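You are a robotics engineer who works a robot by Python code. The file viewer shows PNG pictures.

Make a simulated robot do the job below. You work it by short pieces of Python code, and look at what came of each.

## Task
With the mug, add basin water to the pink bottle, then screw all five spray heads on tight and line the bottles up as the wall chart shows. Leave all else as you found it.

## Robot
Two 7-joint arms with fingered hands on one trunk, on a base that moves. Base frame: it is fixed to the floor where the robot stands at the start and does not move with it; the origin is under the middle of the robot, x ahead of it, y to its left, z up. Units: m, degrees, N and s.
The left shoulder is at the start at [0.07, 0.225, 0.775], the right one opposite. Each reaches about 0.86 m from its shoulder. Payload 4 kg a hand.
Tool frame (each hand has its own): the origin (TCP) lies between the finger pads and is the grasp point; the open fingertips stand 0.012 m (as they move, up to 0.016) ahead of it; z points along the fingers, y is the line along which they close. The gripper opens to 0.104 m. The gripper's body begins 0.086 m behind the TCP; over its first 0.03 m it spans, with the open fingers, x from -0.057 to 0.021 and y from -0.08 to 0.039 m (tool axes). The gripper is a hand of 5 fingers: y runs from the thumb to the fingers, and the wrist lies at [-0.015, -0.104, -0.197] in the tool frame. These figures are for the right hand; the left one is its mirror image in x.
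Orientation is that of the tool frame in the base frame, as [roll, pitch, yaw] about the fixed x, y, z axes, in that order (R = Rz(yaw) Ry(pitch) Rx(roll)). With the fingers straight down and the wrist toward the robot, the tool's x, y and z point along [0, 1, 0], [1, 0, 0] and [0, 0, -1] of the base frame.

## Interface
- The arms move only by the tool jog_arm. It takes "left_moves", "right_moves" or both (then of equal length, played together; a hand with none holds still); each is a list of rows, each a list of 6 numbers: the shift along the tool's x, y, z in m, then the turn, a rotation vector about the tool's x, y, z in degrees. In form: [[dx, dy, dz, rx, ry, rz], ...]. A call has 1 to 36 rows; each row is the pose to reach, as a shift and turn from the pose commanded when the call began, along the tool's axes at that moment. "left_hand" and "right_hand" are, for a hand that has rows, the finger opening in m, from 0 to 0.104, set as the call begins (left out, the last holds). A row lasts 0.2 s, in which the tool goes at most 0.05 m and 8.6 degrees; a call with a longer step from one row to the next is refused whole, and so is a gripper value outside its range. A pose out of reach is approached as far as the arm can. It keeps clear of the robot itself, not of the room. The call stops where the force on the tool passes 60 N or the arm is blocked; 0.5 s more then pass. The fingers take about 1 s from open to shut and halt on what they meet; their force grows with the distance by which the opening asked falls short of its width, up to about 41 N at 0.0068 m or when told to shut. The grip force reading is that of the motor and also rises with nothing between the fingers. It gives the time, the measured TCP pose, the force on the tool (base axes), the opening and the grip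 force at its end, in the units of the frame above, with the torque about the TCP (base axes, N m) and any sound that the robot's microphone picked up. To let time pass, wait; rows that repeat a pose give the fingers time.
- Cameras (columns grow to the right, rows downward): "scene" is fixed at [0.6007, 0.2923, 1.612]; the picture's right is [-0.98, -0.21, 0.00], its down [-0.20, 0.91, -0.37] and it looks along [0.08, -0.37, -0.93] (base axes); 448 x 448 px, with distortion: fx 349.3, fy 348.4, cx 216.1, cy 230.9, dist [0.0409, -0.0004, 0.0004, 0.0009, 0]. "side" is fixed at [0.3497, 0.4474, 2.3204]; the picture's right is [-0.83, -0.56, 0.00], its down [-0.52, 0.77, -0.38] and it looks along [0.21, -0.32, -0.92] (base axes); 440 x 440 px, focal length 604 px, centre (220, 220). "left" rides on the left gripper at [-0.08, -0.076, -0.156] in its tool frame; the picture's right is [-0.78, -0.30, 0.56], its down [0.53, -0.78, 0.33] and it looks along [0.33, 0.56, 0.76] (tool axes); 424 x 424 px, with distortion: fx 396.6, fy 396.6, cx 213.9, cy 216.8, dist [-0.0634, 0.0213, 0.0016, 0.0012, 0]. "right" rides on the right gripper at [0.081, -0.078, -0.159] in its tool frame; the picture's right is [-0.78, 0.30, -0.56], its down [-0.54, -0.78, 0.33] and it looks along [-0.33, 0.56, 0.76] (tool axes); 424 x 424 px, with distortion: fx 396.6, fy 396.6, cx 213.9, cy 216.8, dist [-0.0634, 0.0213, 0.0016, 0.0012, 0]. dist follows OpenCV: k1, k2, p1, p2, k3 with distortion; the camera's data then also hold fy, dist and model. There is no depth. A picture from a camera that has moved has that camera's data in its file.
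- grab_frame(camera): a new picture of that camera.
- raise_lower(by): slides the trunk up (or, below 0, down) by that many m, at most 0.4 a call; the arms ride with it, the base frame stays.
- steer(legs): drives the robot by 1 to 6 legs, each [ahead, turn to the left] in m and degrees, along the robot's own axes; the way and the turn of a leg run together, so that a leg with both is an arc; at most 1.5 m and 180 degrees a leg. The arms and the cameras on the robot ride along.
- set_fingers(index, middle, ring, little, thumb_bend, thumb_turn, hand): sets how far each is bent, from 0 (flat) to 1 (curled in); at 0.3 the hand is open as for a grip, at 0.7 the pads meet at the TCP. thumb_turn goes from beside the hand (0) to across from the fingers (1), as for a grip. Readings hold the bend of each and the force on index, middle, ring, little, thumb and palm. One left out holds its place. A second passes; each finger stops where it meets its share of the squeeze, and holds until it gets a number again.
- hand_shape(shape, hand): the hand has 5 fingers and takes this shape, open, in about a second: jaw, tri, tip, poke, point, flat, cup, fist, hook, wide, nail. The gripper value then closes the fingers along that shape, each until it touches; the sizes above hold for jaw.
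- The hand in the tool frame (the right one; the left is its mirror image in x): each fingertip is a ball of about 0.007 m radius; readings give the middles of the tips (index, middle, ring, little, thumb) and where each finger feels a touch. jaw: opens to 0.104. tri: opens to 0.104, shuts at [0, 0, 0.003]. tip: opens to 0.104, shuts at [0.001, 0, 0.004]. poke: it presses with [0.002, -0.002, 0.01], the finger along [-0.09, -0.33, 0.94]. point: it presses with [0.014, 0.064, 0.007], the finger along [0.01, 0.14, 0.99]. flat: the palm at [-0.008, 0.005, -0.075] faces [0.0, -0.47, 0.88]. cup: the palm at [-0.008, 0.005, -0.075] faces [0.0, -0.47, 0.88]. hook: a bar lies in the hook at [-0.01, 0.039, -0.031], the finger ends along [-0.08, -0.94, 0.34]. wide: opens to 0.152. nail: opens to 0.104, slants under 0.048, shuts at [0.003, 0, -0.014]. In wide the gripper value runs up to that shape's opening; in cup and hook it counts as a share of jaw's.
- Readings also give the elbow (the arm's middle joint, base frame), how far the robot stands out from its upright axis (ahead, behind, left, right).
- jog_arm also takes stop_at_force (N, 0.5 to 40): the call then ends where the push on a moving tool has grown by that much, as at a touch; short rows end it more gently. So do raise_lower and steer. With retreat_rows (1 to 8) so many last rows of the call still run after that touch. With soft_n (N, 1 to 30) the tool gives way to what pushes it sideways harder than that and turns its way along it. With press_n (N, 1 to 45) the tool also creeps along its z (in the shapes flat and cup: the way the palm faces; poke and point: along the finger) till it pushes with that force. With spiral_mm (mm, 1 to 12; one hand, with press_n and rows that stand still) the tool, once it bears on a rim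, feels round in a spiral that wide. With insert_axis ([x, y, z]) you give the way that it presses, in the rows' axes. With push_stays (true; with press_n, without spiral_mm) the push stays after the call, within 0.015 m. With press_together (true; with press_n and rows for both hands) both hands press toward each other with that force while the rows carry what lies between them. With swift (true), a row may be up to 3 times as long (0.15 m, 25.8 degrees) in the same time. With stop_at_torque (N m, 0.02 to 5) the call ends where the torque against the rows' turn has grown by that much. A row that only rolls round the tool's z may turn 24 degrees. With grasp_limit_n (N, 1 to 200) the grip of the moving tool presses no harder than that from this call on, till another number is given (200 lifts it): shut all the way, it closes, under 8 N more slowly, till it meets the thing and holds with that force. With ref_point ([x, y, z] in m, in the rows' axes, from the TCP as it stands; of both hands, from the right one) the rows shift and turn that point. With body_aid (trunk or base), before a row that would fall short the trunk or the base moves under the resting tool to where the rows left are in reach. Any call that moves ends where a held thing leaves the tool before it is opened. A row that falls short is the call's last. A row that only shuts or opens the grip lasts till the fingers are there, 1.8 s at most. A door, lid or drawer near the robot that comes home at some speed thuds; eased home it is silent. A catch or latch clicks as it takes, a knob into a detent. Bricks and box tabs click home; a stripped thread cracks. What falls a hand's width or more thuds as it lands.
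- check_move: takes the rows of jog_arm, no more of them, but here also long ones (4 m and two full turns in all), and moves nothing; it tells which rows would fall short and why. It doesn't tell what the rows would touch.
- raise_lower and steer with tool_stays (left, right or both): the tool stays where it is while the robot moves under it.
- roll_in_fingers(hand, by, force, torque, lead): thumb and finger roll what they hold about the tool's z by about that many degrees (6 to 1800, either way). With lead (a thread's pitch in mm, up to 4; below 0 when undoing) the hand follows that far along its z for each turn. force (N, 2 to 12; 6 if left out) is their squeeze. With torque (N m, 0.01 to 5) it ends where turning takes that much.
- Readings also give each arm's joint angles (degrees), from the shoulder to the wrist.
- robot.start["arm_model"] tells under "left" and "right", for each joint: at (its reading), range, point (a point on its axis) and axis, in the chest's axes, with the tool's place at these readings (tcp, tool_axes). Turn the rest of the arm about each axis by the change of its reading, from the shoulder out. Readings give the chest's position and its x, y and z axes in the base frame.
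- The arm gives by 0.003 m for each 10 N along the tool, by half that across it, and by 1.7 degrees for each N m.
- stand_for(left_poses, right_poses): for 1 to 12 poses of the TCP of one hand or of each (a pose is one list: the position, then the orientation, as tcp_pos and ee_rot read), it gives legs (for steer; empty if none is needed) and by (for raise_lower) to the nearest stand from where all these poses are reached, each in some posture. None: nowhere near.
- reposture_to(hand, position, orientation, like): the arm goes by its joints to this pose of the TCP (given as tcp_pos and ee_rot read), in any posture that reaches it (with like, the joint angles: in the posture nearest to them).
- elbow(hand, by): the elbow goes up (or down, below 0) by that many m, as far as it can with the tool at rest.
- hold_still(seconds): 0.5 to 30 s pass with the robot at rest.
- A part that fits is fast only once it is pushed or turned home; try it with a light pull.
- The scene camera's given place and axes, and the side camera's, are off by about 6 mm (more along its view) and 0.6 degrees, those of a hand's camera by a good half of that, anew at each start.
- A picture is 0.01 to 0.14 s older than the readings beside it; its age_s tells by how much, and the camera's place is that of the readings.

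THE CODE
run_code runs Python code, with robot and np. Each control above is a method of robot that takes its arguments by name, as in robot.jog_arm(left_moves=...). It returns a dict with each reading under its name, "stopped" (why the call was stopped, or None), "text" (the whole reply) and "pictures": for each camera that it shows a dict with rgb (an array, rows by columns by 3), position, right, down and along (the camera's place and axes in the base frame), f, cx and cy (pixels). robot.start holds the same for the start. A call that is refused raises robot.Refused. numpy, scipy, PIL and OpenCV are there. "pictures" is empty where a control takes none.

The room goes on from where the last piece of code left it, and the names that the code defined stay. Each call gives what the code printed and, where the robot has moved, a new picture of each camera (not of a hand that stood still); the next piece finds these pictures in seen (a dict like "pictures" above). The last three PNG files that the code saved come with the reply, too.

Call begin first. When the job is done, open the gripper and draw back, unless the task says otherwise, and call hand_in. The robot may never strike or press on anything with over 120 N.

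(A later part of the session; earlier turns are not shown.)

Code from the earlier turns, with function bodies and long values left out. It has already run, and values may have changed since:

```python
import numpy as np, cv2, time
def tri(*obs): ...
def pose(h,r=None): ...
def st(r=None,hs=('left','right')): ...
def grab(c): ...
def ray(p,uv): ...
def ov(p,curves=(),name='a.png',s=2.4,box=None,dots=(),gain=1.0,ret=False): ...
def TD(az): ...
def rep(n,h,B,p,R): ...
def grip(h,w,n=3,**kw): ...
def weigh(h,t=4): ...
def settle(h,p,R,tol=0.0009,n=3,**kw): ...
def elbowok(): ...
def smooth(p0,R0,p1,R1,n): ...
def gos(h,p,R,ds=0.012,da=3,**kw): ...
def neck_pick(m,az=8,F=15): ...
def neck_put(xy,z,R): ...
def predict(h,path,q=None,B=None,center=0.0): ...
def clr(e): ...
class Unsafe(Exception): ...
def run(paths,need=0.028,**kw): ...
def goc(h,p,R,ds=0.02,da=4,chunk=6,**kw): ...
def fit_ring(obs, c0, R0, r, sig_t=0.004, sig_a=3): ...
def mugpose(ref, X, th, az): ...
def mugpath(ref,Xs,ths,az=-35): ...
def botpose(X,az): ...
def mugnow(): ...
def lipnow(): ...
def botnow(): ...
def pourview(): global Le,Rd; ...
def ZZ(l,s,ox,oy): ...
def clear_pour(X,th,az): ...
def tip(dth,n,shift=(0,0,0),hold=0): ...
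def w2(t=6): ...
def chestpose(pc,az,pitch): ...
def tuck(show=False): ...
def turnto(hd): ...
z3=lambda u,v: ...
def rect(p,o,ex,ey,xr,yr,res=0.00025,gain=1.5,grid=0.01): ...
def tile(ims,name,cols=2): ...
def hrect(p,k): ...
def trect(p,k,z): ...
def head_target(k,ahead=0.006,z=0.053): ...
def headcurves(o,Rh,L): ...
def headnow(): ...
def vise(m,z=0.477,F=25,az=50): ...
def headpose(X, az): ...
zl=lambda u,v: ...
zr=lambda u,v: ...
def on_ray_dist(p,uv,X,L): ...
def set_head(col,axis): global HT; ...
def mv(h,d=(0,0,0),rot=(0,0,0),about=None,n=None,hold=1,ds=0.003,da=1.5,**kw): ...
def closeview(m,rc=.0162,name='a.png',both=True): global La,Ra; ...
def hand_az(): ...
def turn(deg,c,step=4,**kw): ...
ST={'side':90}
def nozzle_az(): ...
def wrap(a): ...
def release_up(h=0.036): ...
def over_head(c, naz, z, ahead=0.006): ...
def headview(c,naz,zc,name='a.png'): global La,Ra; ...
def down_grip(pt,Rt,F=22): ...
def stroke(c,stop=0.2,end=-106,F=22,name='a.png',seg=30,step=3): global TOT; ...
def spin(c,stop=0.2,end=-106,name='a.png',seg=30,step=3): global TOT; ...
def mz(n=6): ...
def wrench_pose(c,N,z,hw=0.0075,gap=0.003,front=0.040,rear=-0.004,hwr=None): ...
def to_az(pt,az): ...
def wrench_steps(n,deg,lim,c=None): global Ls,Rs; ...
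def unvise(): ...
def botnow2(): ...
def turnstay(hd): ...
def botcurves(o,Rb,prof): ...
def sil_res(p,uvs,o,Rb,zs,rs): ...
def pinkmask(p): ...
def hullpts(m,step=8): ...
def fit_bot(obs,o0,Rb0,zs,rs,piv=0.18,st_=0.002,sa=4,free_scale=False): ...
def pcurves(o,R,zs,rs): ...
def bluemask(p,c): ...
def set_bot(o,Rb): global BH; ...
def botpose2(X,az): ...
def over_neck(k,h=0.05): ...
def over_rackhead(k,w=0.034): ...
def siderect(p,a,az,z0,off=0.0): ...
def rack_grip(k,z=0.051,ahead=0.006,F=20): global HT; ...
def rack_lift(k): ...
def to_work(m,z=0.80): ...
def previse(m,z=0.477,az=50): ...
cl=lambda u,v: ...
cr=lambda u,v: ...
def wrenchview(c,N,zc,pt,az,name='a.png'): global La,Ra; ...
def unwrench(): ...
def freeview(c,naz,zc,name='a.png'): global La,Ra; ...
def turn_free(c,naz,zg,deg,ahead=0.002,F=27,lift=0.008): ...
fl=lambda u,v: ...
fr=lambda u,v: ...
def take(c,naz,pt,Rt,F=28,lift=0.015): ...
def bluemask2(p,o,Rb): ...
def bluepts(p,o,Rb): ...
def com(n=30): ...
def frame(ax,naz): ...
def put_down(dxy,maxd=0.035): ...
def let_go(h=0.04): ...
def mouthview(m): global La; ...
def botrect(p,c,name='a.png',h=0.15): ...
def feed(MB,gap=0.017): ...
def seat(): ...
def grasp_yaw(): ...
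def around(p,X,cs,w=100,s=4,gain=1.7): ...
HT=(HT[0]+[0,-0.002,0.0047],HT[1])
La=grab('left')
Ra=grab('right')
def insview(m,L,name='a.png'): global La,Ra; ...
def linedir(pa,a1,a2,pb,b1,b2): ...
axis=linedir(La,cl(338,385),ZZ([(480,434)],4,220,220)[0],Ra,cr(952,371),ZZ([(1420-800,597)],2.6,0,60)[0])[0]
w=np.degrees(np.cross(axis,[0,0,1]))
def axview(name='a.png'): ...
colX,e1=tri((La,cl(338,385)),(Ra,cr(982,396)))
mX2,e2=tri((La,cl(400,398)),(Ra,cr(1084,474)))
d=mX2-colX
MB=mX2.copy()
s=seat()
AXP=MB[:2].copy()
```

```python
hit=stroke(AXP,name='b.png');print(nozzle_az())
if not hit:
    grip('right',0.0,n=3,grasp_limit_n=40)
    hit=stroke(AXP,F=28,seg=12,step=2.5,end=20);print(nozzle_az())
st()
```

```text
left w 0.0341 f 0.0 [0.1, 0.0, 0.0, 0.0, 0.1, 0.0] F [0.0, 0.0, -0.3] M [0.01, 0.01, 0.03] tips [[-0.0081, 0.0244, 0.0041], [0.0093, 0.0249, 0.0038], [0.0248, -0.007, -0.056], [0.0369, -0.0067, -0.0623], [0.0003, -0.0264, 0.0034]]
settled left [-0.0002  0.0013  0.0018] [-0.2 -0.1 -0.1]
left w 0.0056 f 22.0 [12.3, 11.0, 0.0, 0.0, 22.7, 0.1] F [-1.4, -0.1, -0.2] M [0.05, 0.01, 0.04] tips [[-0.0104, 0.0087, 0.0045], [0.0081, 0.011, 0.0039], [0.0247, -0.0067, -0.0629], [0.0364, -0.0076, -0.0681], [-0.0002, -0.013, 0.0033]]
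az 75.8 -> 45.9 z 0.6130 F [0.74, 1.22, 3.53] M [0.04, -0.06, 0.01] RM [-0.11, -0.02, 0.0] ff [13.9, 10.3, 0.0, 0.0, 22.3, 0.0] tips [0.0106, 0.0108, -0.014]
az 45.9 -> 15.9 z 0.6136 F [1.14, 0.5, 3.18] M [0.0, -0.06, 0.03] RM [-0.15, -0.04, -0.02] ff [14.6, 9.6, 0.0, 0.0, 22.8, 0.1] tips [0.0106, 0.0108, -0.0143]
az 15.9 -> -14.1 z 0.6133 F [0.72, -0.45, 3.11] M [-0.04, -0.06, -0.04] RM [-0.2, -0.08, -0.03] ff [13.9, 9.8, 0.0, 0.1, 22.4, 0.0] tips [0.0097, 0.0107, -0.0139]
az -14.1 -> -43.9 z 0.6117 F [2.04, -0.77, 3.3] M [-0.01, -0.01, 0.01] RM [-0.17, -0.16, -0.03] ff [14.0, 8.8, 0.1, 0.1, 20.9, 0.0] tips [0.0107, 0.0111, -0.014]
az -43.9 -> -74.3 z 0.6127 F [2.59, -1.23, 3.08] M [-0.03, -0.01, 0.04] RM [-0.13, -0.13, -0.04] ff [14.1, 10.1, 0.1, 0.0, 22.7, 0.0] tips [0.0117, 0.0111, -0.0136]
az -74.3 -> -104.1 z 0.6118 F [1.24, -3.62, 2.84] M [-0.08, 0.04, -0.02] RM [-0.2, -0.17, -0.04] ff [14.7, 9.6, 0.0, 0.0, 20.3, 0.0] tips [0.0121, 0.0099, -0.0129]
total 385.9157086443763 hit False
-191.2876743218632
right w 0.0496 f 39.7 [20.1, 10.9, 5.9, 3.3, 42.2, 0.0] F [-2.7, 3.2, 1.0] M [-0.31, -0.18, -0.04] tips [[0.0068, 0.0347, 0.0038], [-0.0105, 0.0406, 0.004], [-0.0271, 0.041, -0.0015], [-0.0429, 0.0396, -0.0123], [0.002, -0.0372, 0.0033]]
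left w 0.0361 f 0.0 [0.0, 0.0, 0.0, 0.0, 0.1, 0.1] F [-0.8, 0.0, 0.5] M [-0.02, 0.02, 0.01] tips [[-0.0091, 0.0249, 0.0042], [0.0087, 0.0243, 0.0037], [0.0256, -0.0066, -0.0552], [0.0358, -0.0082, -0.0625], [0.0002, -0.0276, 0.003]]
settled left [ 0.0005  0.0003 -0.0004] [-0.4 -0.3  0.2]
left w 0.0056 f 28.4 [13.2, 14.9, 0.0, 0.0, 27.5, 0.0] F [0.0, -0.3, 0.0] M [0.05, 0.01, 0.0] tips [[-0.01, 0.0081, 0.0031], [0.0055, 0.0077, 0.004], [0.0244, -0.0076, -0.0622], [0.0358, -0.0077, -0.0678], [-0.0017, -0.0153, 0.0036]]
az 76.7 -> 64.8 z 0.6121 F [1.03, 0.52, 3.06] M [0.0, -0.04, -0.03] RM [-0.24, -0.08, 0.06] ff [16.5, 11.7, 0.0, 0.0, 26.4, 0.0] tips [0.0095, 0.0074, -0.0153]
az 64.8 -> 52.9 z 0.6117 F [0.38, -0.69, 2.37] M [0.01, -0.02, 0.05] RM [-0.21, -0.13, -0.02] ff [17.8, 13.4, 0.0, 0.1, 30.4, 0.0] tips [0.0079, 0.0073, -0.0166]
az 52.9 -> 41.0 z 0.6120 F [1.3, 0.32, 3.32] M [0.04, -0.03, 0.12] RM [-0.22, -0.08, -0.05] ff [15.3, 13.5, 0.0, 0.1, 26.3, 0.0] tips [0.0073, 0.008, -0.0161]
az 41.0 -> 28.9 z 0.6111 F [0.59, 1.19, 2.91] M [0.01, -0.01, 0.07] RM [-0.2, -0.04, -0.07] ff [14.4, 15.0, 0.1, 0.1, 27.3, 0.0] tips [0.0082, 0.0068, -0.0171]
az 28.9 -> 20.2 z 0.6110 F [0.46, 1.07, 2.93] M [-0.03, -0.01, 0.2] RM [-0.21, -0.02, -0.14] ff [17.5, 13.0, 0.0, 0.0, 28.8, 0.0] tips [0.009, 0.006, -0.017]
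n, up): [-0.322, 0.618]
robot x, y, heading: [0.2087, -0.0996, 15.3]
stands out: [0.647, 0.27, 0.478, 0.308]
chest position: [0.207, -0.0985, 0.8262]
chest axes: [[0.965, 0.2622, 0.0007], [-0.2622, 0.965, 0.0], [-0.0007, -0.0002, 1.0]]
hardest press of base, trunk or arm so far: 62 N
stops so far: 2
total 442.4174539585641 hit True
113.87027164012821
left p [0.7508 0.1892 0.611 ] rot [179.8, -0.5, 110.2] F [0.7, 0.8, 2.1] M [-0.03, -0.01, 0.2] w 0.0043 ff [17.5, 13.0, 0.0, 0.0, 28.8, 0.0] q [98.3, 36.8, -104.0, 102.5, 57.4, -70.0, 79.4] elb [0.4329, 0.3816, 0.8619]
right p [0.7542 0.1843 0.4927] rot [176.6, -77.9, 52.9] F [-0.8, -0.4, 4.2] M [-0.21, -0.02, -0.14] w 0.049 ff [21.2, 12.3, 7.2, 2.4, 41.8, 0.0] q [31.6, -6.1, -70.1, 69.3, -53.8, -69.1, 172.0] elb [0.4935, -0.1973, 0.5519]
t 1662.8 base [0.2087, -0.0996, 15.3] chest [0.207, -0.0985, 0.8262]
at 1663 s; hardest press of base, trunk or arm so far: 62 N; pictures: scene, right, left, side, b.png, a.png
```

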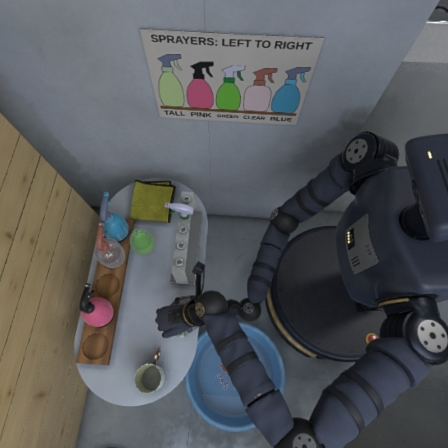

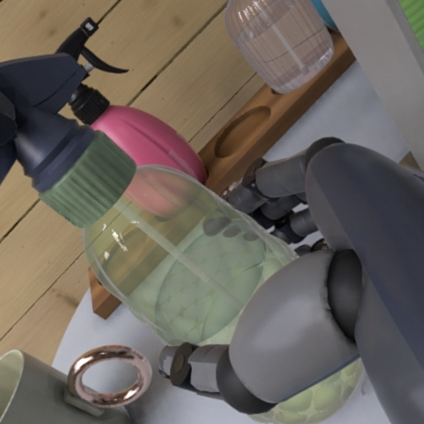

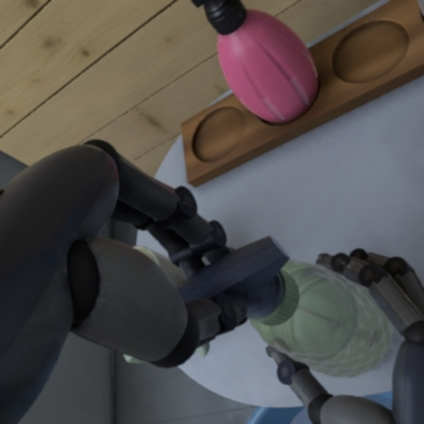

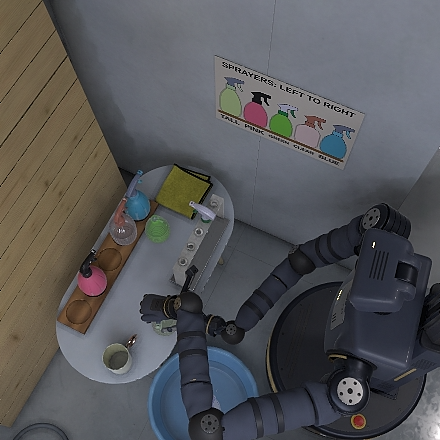

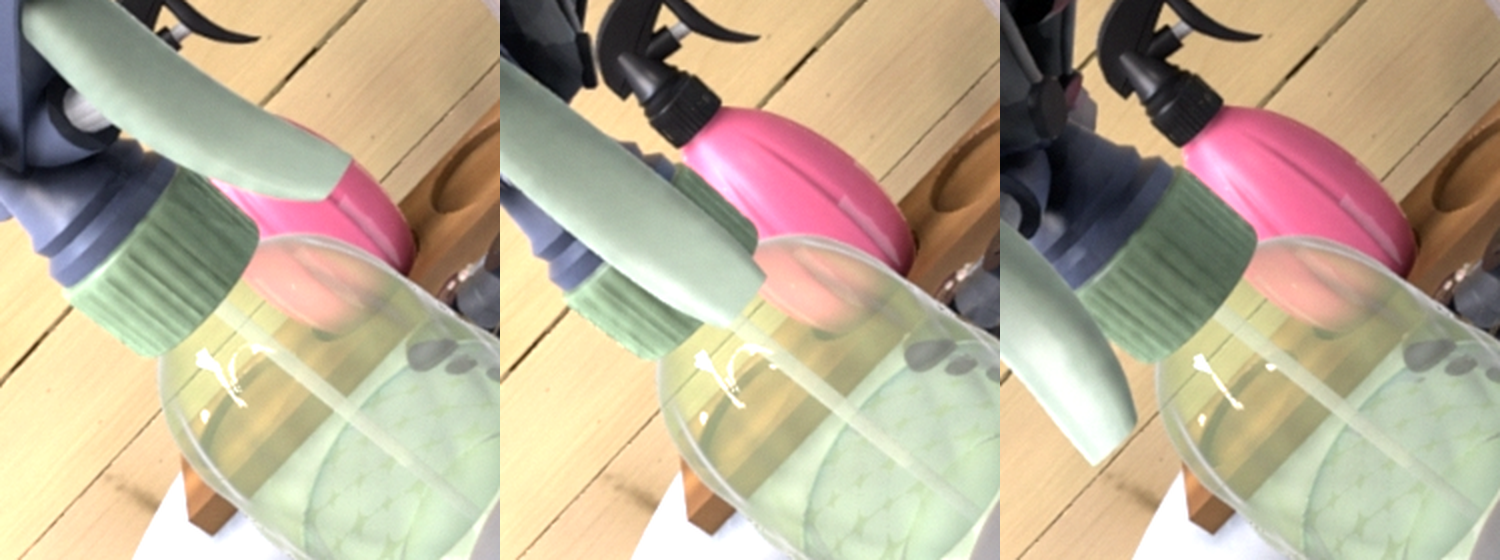

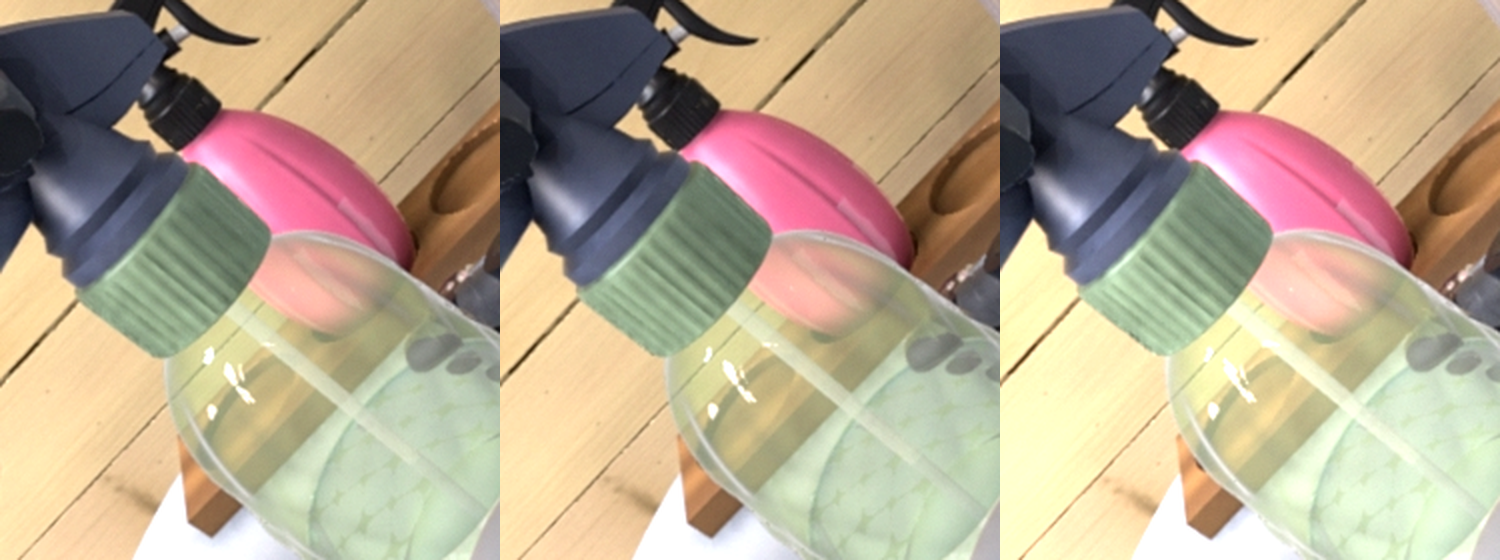

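```python
N=121;ZC=0.5598
release_up(0.038)
pt,az,w=wrench_pose(AXP,N,ZC+0.054,hw=0.0085,hwr=0.009,front=0.031,rear=-0.014);print(pt,az,w)
grip('left',w,n=3,grasp_limit_n=200)
to_az(pt+[0,0,0.036],az)
wrenchview(AXP,N,ZC,pt,az);st(hs=['left'])
```

```text
left w 0.0357 f 0.1 [0.0, 0.0, 0.0, 0.0, 0.1, 0.1] F [0.4, -1.0, 1.2] M [-0.01, 0.01, 0.01] tips [[-0.0094, 0.0244, 0.0039], [0.0096, 0.0256, 0.0037], [0.0248, -0.0072, -0.0559], [0.0369, -0.0076, -0.0638], [0.0002, -0.0252, 0.003]]
[0.75   0.194  0.6138] -11.018268724254511 0.043238535970096234
left w 0.0412 f 0.1 [0.0, 0.0, 0.1, 0.0, 0.0, 0.0] F [0.9, 0.2, 0.6] M [-0.01, 0.03, 0.02] tips [[-0.0085, 0.0286, 0.0039], [0.009, 0.0287, 0.0038], [0.0249, -0.0065, -0.0545], [0.0363, -0.0077, -0.0623], [-0.0003, -0.0286, 0.0027]]
settled left [ 0.0002 -0.0002 -0.0004] [0.1 0.4 0.3]
left p [0.7502 0.1938 0.6494] rot [-179.6, 0.0, 79.3] F [-0.4, -0.2, -0.6] M [-0.01, 0.02, -0.03] w 0.0412 ff [0.1, 0.0, 0.0, 0.0, 0.0, 0.0] q [99.3, 44.2, -99.0, 99.5, 75.7, -55.2, 35.9] elb [0.3969, 0.4106, 0.8649]
t 1670.3 base [0.2087, -0.0996, 15.3] chest [0.2085, -0.0995, 0.8278]
at 1670 s; hardest press of base, trunk or arm so far: 62 N; pictures: scene, left, side, a.png
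```

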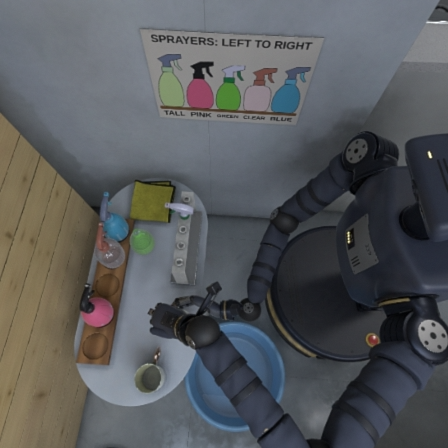

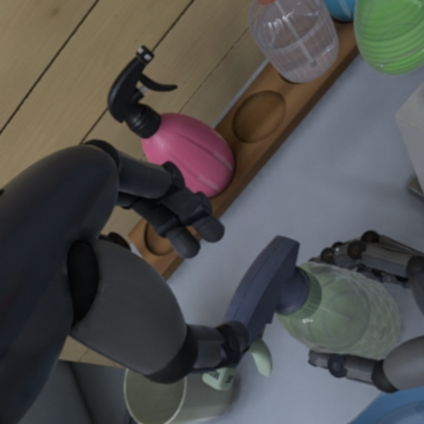

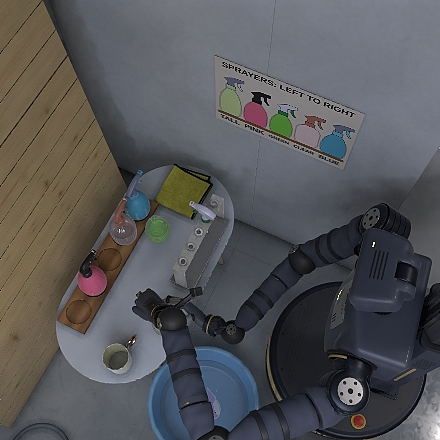

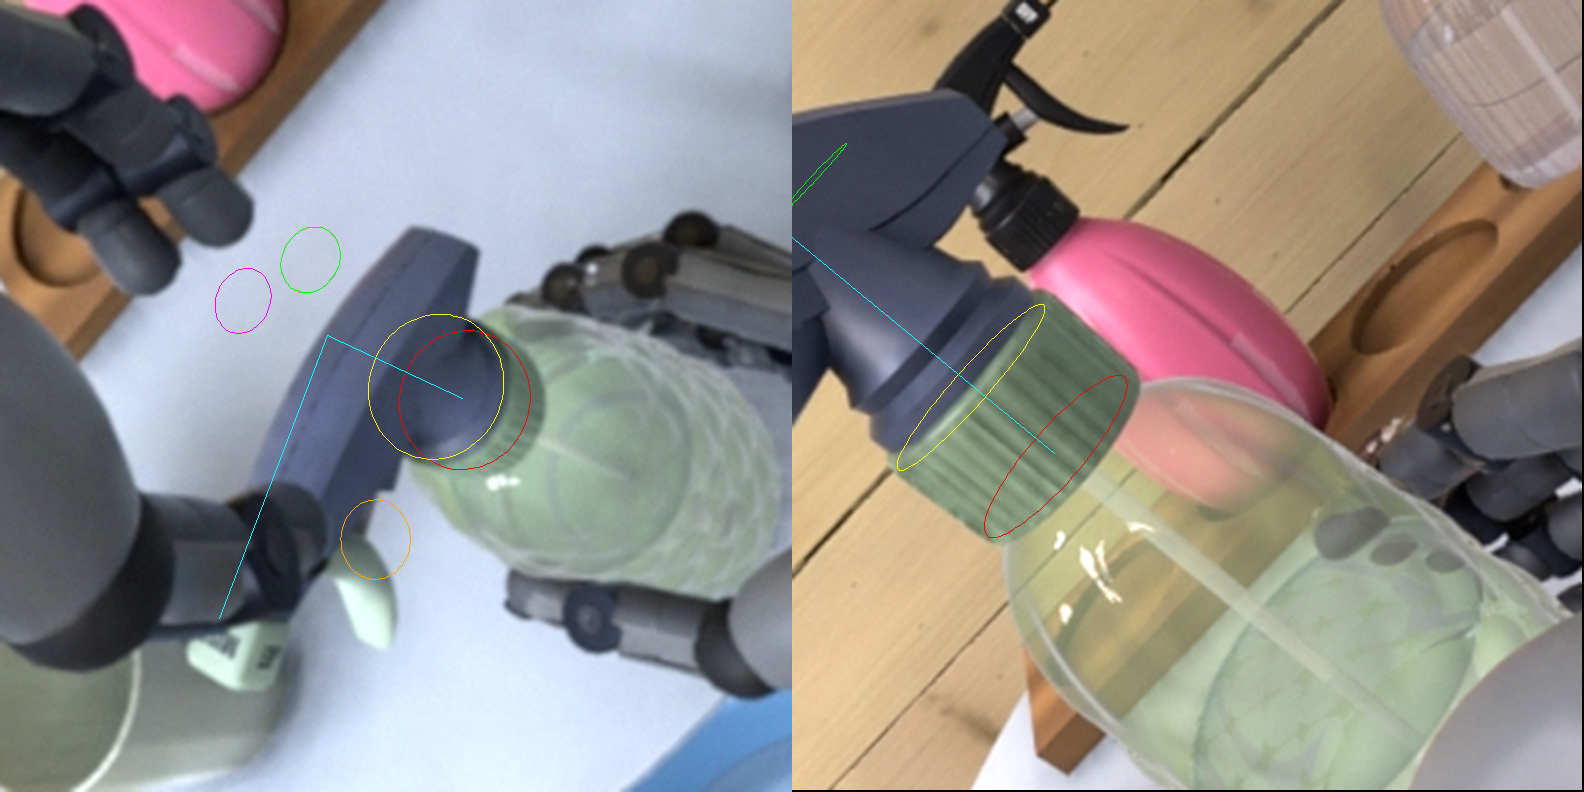

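```python
wr=lambda u,v:ZZ([(u-792,v)],2.6,0,20)[0]
X,e=tri((La,fl(478,406)),(Ra,wr(1068,459)));print(X,e,AXP)
AXP=X[:2].copy();ZC=0.5*(ZC+X[2])
pt,az,w=wrench_pose(AXP,N+0.5,ZC+0.054,hw=0.0085,hwr=0.009,front=0.031,rear=-0.014);to_az(pt+[0,0,0.036],az)
r=mv('left',[0,0,-0.036],ds=0.004,stop_at_force=2.5);st(hs=['left'])
Rs=[];Ls=[]
if not r['stopped']:
    o=wrench_steps(8,3,0.10)
    o=wrench_steps(6,3,0.55,AXP)
tile([ov(p,gain=1.5,s=1.6,box=(0,40,280,320),ret=True) for p in Rs[-6:]],'a.png',3)
```

```text
[0.7498 0.1802 0.5586] [0.0001, 0.0001] [0.7528 0.1819]
settled left [-0.0009 -0.0017 -0.0008] [-0.   0.3 -0.1]
left p [0.7473 0.1903 0.6129] rot [-179.7, 0.1, 79.4] F [-0.5, 0.7, -0.4] M [-0.04, 0.02, 0.0] w 0.0412 ff [0.1, 0.0, 0.1, 0.0, 0.0, 0.1] q [95.8, 44.1, -100.9, 100.4, 70.7, -51.8, 39.0] elb [0.4015, 0.4089, 0.8514]
t 1674.6 base [0.2087, -0.0996, 15.3] chest [0.208, -0.0987, 0.8294]
az -13.2 Mz [0.02 0.02] F [-0.1  -0.38  0.02] ff [0.0, 0.1, 0.1] []
az -16.3 Mz [ 0.01 -0.02] F [0.5  0.23 0.24] ff [0.5, 0.0, 0.0] []
az -19.3 Mz [ 0.03 -0.02] F [ 0.87  0.5  -0.47] ff [1.1, 0.1, 0.0] []
az -22.2 Mz [ 0.08 -0.03] F [ 1.3   0.63 -0.06] ff [1.9, 0.0, 0.4] []
az -25.1 Mz [ 0.19 -0.14] F [ 1.11  0.24 -0.31] ff [4.0, 0.0, 3.1] []
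az -28.0 Mz [ 0.25 -0.24] F [ 0.9   0.41 -0.8 ] ff [5.3, 0.1, 4.2] []
az -30.8 Mz [ 0.33 -0.28] F [ 1.   -0.13 -0.5 ] ff [6.4, 0.0, 5.4] []
az -33.8 Mz [ 0.36 -0.31] F [ 0.3   0.03 -0.45] ff [6.7, 0.0, 6.3] []
az -36.8 Mz [ 0.43 -0.38] F [0.87 0.22 0.04] ff [7.8, 0.0, 6.8] []
az -39.7 Mz [ 0.5  -0.44] F [0.61 0.89 0.48] ff [9.1, 0.0, 8.7] []
az -42.6 Mz [ 0.5  -0.48] F [ 0.46  0.16 -0.23] ff [9.9, 0.0, 9.2] []
at 1699 s; hardest press of base, trunk or arm so far: 62 N; pictures: scene, left, side, a.png
```

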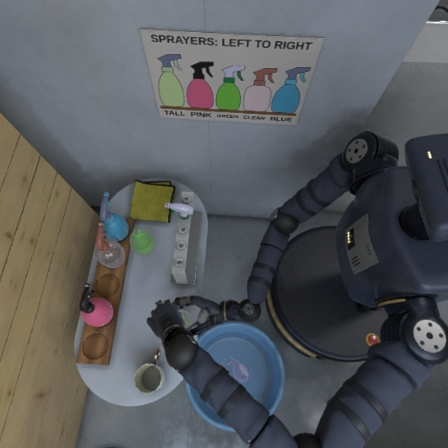

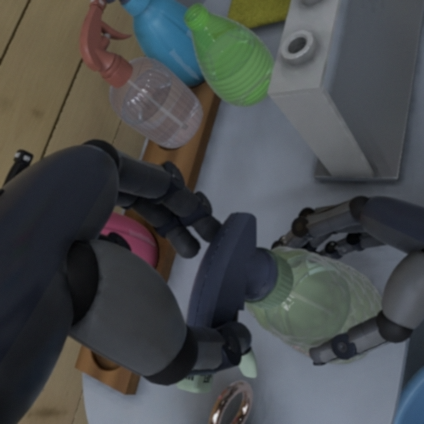

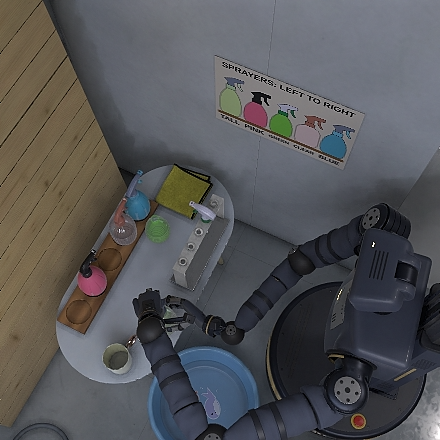

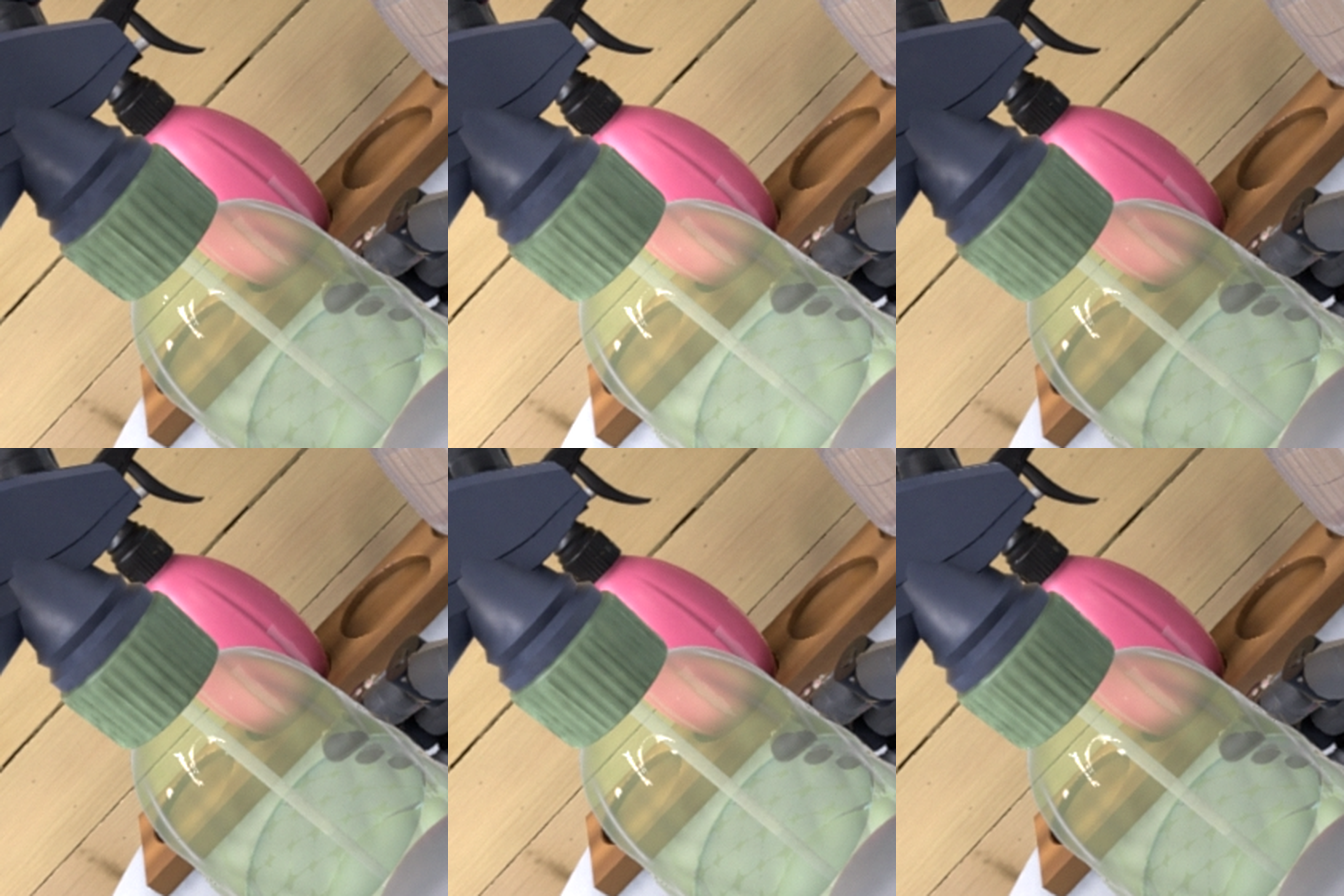

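```python
def to_stop(t0,n=9,deg=2,cap=1.0):
    prev=t0
    for i in range(n):
        o=wrench_steps(1,deg,9,AXP)[0];t=(o[0]-o[1])/2
        if t-prev>0.115 or t>cap: print('stop reached',prev,t);return True
        prev=t
    return False
to_stop(0.49)
tile([ov(p,gain=1.5,s=1.6,box=(0,40,280,320),ret=True) for p in Rs[-6:]],'a.png',3)
```

```text
az -44.5 Mz [ 0.46 -0.44] F [0.21 0.02 0.06] ff [8.7, 0.1, 8.4] []
az -46.6 Mz [ 0.53 -0.46] F [ 0.6  -0.15 -0.78] ff [9.9, 0.0, 9.6] []
az -48.3 Mz [ 0.51 -0.49] F [ 0.24  0.72 -0.64] ff [9.8, 0.1, 9.5] []
az -50.4 Mz [ 0.66 -0.64] F [ 0.28  0.3  -1.43] ff [12.9, 0.0, 12.4] []
stop reached 0.5016666666666667 0.65
at 1708 s; hardest press of base, trunk or arm so far: 62 N; pictures: scene, left, side, a.png
```

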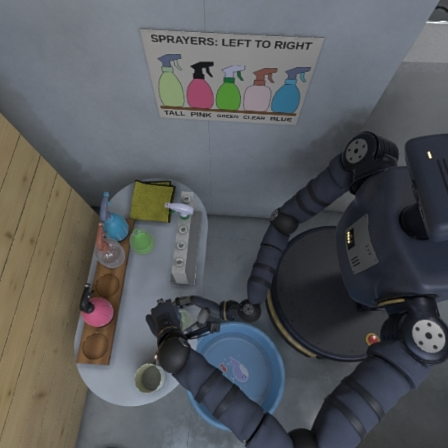

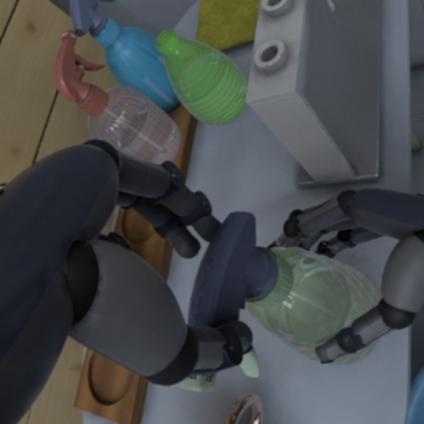

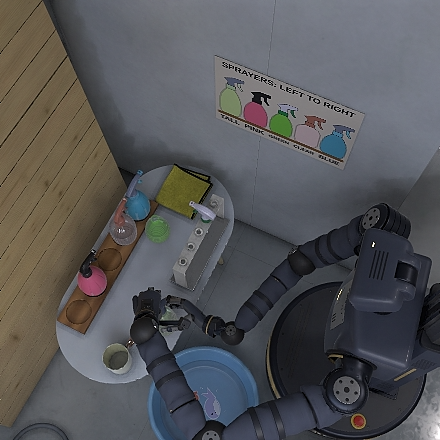

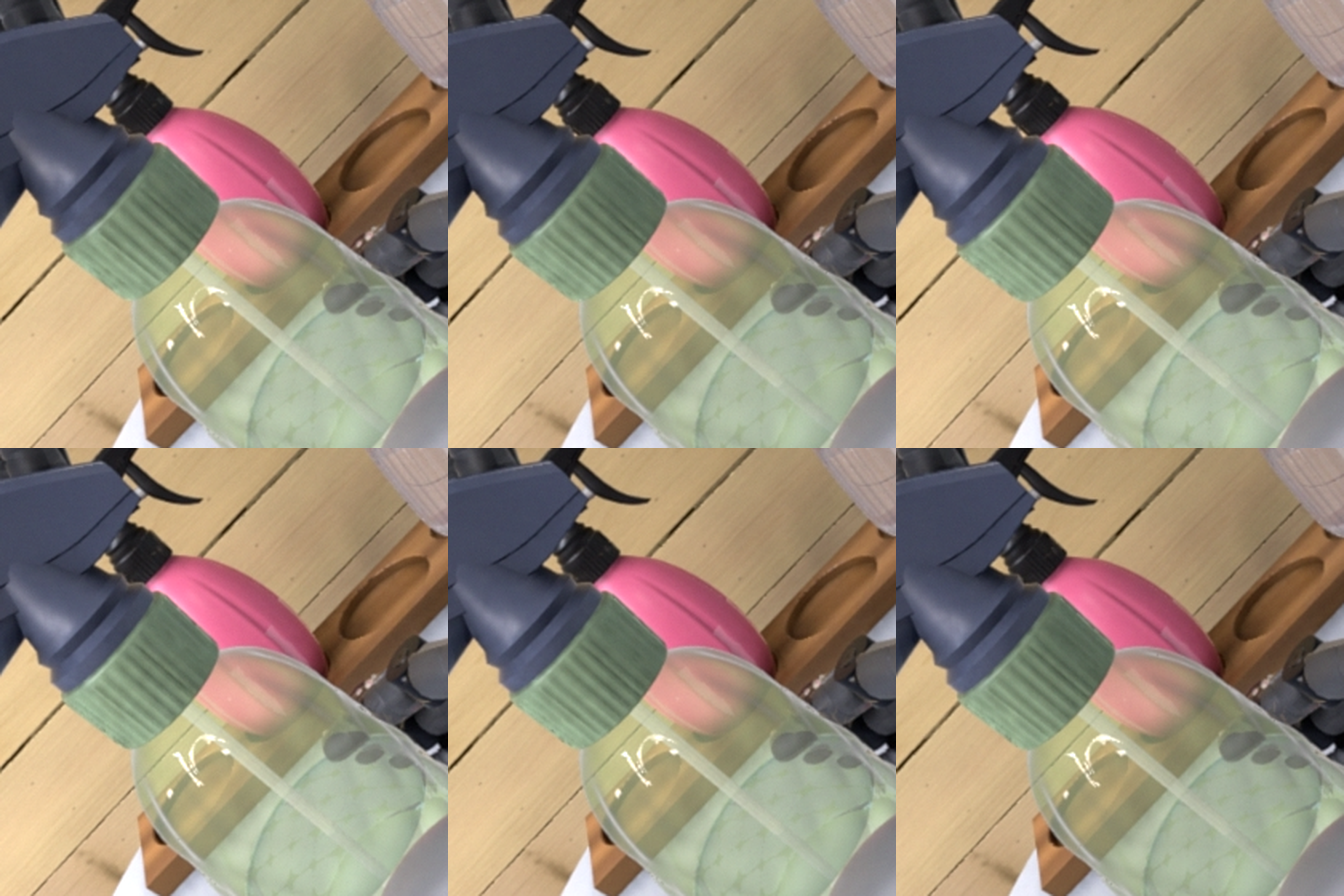

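```python
o=wrench_steps(1,1.4,9,AXP)[0];t=(o[0]-o[1])/2
if t>0.74:
    unwrench();unvise();tuck()
    grip('left',0.036)
    pt,Rt=over_head(AXP,99,ZC+0.052+0.036,ahead=0.002);print(ST,hand_az());freeview(AXP,99,ZC)
```

```text
az -51.5 Mz [ 0.79 -0.76] F [-0.18 -0.47 -1.05] ff [15.1, 0.0, 15.1] []
-39.69982546698619 [2.0, 0.0, 0.1, 0.0, 3.5, 0.1]
-36.900349067090936 [0.1, 0.0, 0.0, 0.1, 0.3, 0.0]
left p [0.7531 0.1917 0.6497] rot [179.8, -0.1, 53.1] F [0.2, -0.8, -0.3] M [0.01, -0.02, 0.0] w 0.0428 ff [0.1, 0.1, 0.0, 0.0, 0.1, 0.1] q [96.6, 43.9, -95.7, 90.4, 99.2, -52.0, -7.6] elb [0.4018, 0.4086, 0.8508]
t 1717.0 base [0.2087, -0.0996, 15.3] chest [0.2089, -0.0992, 0.8255]
right w 0.0991 f 0.0 [0.0, 0.1, 0.1, 0.0, 0.0, 0.0] F [-0.2, 0.7, 1.1] M [0.01, 0.0, 0.0] tips [[0.0065, 0.0562, 0.0029], [-0.0112, 0.0586, 0.0039], [-0.0273, 0.0593, 0.0001], [-0.0429, 0.0562, -0.0189], [0.0006, -0.0604, 0.0011]]
right p [0.6335 0.0754 0.5292] rot [179.6, -78.1, 58.3] F [0.7, -0.1, -0.5] M [0.03, -0.04, -0.03] w 0.0991 ff [0.1, 0.0, 0.0, 0.0, 0.0, 0.1] q [4.5, 11.3, -61.5, 112.1, -61.8, -62.9, 151.5] elb [0.3838, -0.3368, 0.5027]
t 1725.3 base [0.2087, -0.0996, 15.3] chest [0.2091, -0.0991, 0.8254]
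right p [0.5799 0.0763 0.5301] rot [174.7, -78.4, 76.8] F [0.0, -0.9, 0.0] M [0.02, 0.01, -0.03] w 0.0991 ff [0.0, 0.0, 0.1, 0.0, 0.0, 0.1] q [-23.0, -0.5, -39.0, 118.7, -53.9, -24.1, 121.0] elb [0.22, -0.3133, 0.5143]
t 1726.8 base [0.2087, -0.0996, 15.3] chest [0.2091, -0.099, 0.8258]
left w 0.0352 f 0.1 [0.1, 0.0, 0.1, 0.0, 0.0, 0.0] F [0.0, -0.5, 0.7] M [0.04, 0.02, -0.01] tips [[-0.0079, 0.0253, 0.0044], [0.0089, 0.0245, 0.004], [0.0249, -0.0065, -0.0545], [0.0359, -0.0081, -0.0619], [0.0002, -0.0252, 0.0029]]
settled left [ 0.001   0.0002 -0.0001] [ 0.1  0.2 -0.3]
{'side': 90} 8.700349067090942
at 1732 s; hardest press of base, trunk or arm so far: 62 N; pictures: scene, right, left, side, a.png
```

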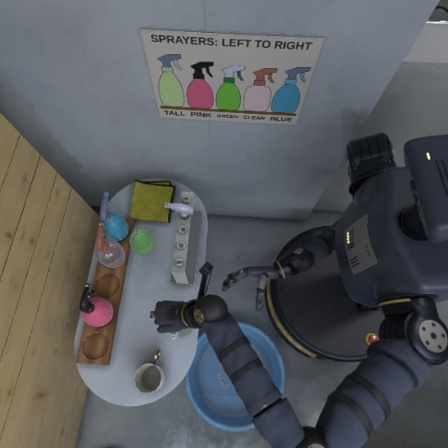

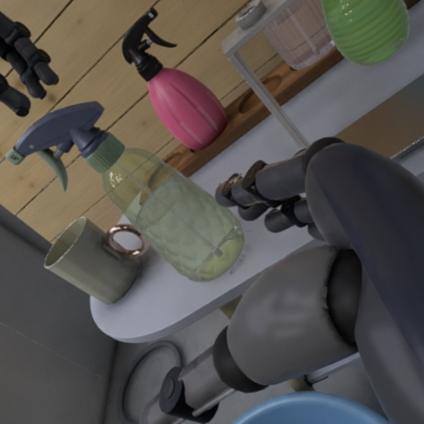

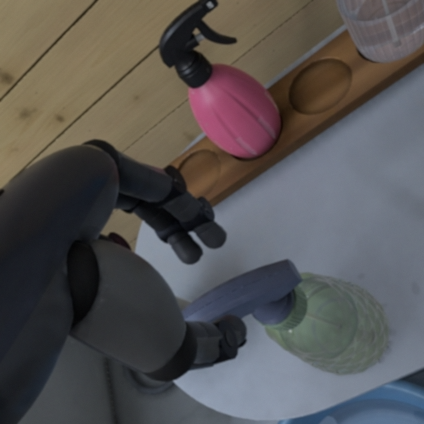

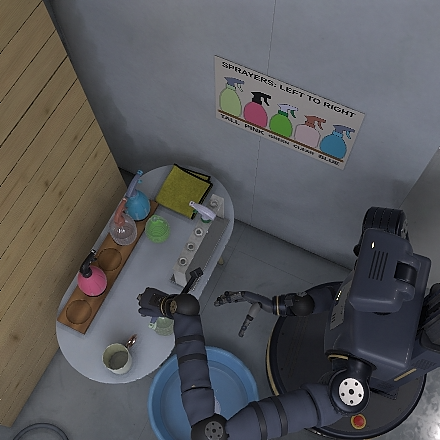

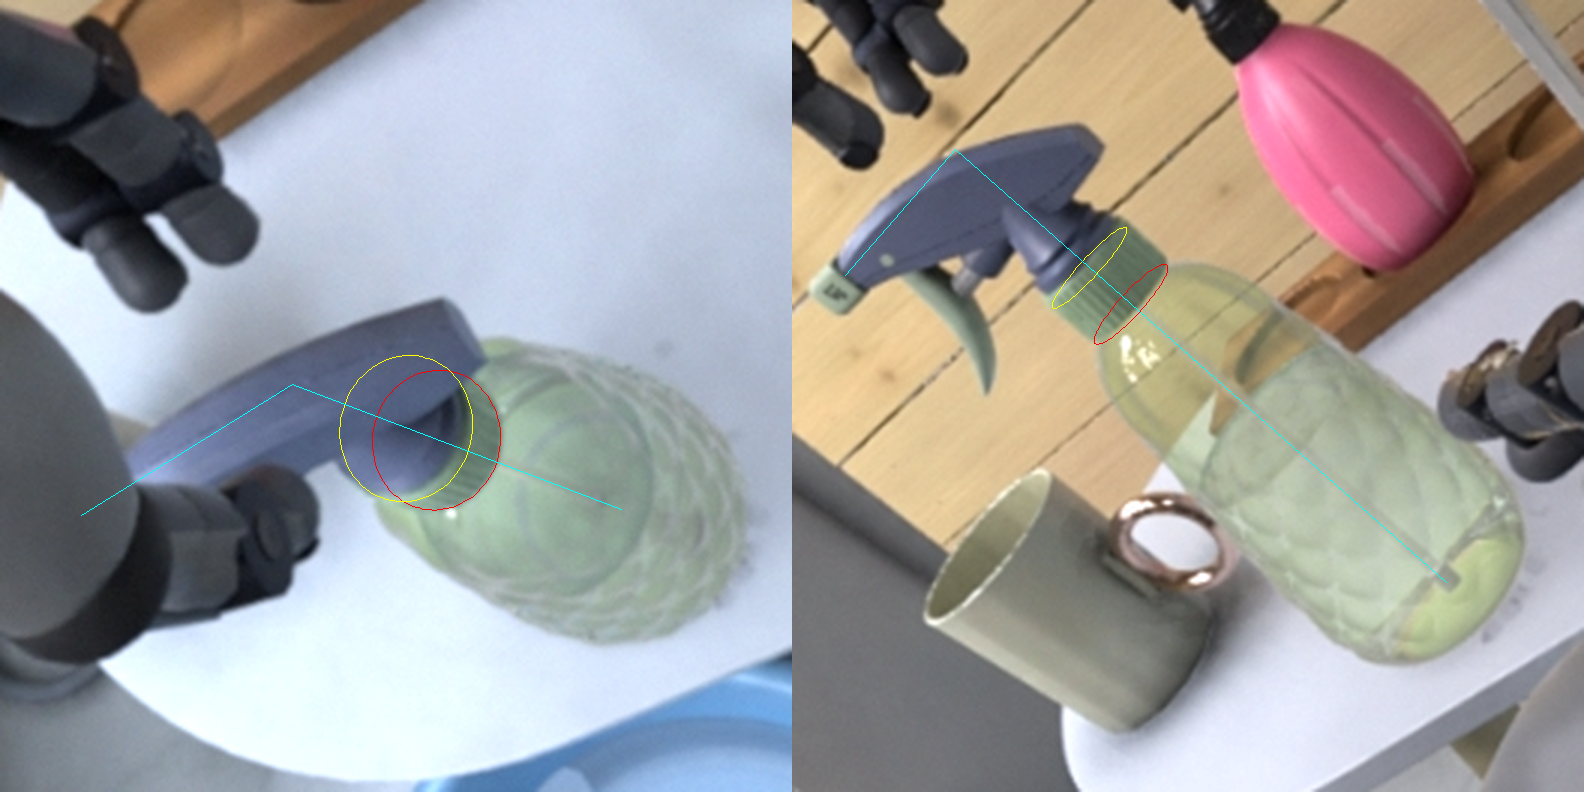

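```python
AXP=AXP+[0.001,-0.0003]
naz=turn_free(AXP,99,ZC+0.052,None,ahead=0.002,F=25)
pt,Rt=over_head(AXP,naz,ZC+0.052+0.036,ahead=0.002);print(ST,hand_az());freeview(AXP,naz,ZC)
```

```text
settled left [ 0.0002  0.0006 -0.0003] [ 0.1 -0.3 -0.3]
left w 0.0094 f 24.6 [13.4, 10.3, 0.0, 0.0, 23.0, 0.0] F [1.6, -0.8, 0.1] M [-0.01, -0.06, 0.03] tips [[-0.0086, 0.0108, 0.0038], [0.0091, 0.0111, 0.0041], [0.0252, -0.007, -0.063], [0.036, -0.0076, -0.0674], [-0.0002, -0.0137, 0.0021]]
left mean F [0.11, 0.02, -4.39] M [-0.02, 0.02, -0.02] ff [12.8, 10.4, 0.0, 0.0, 23.0, 0.1]
STOPPED: stopped in row 8 (left hand): the force on the tool changed by as much as was asked; the commanded pose now lies on the row's line, as far along as the tool got
left mean F [0.23, 0.04, -4.43] M [0.0, 0.04, 0.01] ff [17.7, 12.4, 0.0, 0.0, 24.6, 0.1]
left p [0.7522 0.1784 0.6108] rot [179.9, -0.2, -9.9] F [0.2, -0.3, -5.1] M [0.0, 0.04, 0.01] w 0.0096 ff [17.7, 12.4, 0.0, 0.0, 24.6, 0.1] q [86.9, 25.7, -86.4, 55.2, 123.4, -87.5, -86.5] elb [0.4765, 0.337, 0.8099]
t 1748.2 base [0.2087, -0.0996, 15.3] chest [0.2091, -0.0984, 0.825]
naz -13.564560055694955
left w 0.0364 f 0.2 [0.0, 0.0, 0.0, 0.0, 0.0, 0.1] F [-0.2, -0.6, -0.2] M [0.02, -0.03, 0.01] tips [[-0.008, 0.0247, 0.0047], [0.0093, 0.0251, 0.0047], [0.0253, -0.0066, -0.0557], [0.0352, -0.008, -0.0623], [0.0001, -0.0262, 0.0024]]
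settled left [ 0.0001 -0.0008 -0.    ] [ 0.1 -0.   0.1]
{'side': -90} 76.5
at 1760 s; hardest press of base, trunk or arm so far: 62 N; pictures: scene, left, side, a.png
```

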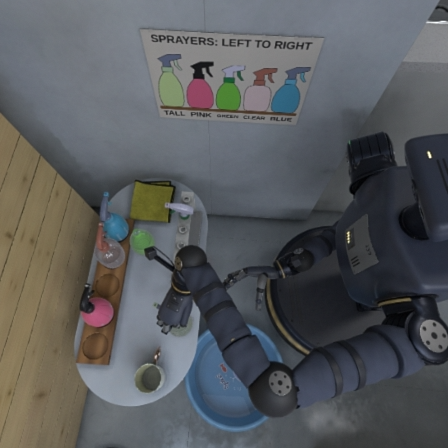

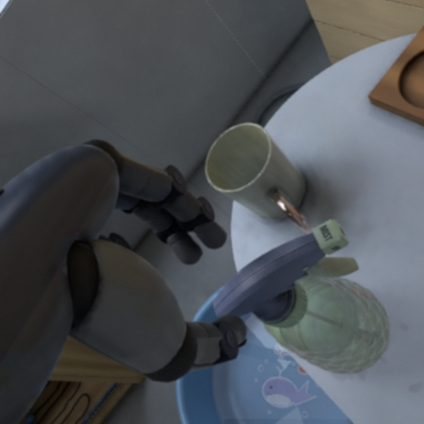

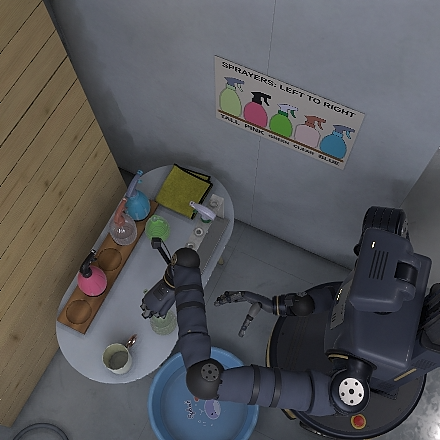

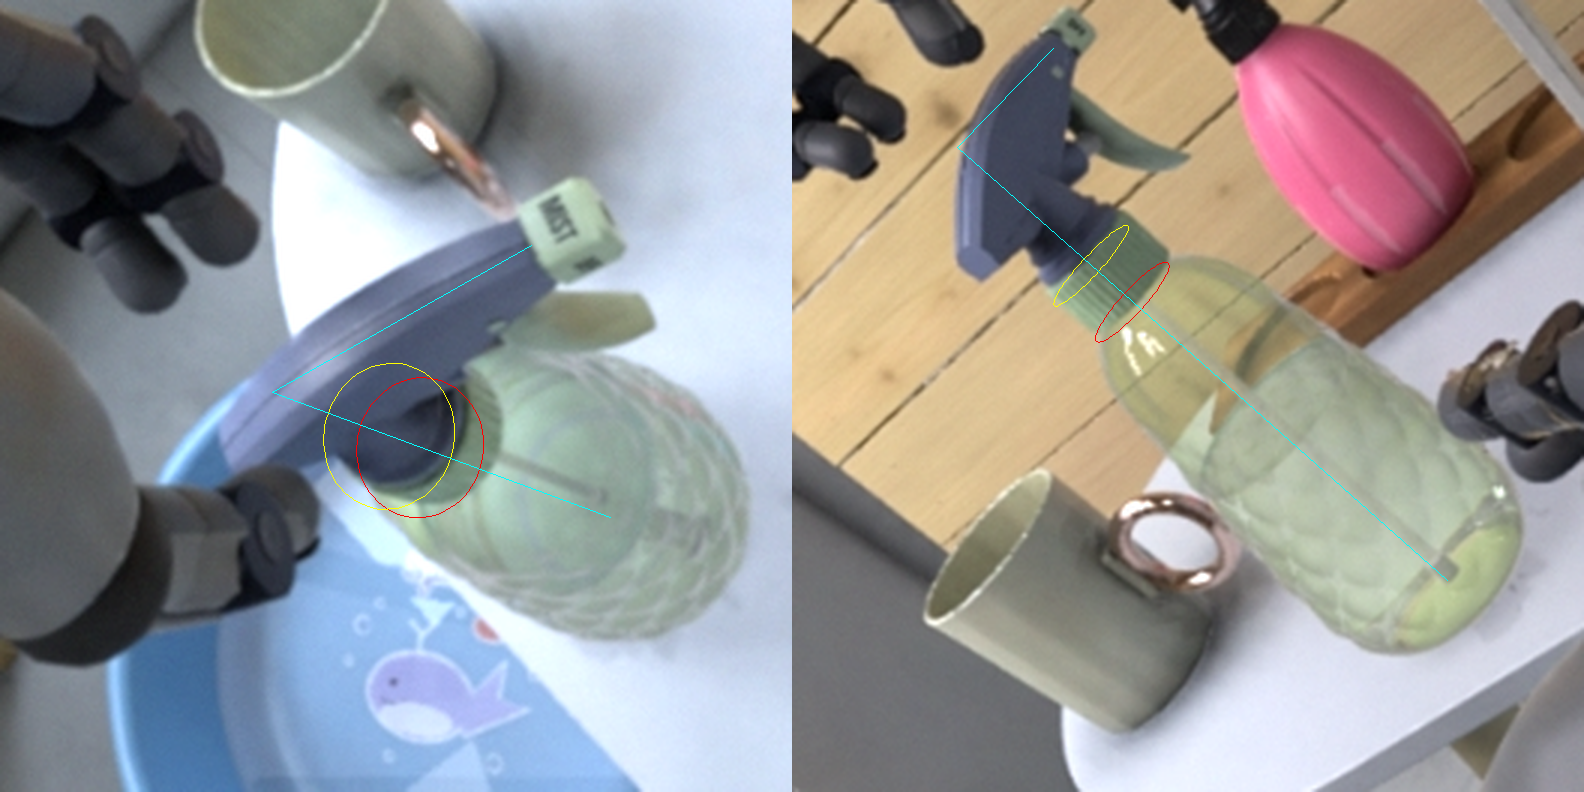

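```python
X,e=tri((La,fl(437,435)),(Ra,fr(1134,296)));print(X,e,AXP)
AXP=X[:2].copy()
pt,Rt=over_head(AXP,naz+1,ZC+0.052+0.036,ahead=0.002)
take(AXP,naz+1,pt,Rt,F=26)
robot.hold_still(seconds=2);d=com(20)
La=grab('left');Ra=grab('right');o,Rb=botnow2();cs=headcurves(o+Rb[:,2]*(ZC-0.412),Rb,ZC-0.412)
tile([ov(La,cs,gain=1.8,s=3,box=(140,160,404,424),ret=True),ov(Ra,cs,gain=1.5,s=3,box=(0,60,264,324),ret=True)],'a.png')
```

```text
[0.7552 0.18   0.5587] [0.0009, 0.0009] [0.7508 0.1799]
settled left [ 0.0004  0.0003 -0.0001] [-0.3 -0.  -0.1]
left w 0.0092 f 26.5 [12.4, 10.4, 0.1, 0.0, 22.6, 0.1] F [0.5, 0.4, -0.3] M [0.03, -0.07, 0.01] tips [[-0.011, 0.0094, 0.0046], [0.0082, 0.0125, 0.0029], [0.0253, -0.0051, -0.0646], [0.0367, -0.0056, -0.0694], [0.0003, -0.0136, 0.0018]]
left mean F [0.09, -0.13, -4.42] M [0.06, -0.04, -0.01] ff [11.8, 11.1, 0.0, 0.0, 23.2, 0.0]
left p [0.7556 0.1766 0.6272] rot [-179.7, -0.3, 97.8] F [-0.3, 0.5, -4.8] M [0.06, -0.04, -0.01] w 0.0083 ff [11.8, 11.1, 0.0, 0.0, 23.2, 0.0] q [103.4, 37.3, -107.9, 101.7, 64.3, -60.2, 66.9] elb [0.426, 0.3831, 0.8828]
t 1773.0 base [0.2087, -0.0996, 15.3] chest [0.2095, -0.0989, 0.8262]
[[-0.0126, 0.0091, 0.0046], [0.0082, 0.0125, 0.0029], [0.0253, -0.0037, -0.0661], [0.0367, -0.0056, -0.0694], [0.0019, -0.0128, 0.0016]]
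M [ 0.001  -0.0355  0.001 ] sd [0.0049 0.0058 0.0054] F [ 0.05  0.07 -4.63] com offset from TCP [-0.0077 -0.0002]
at 1787 s; hardest press of base, trunk or arm so far: 62 N; pictures: scene, left, side, a.png
```

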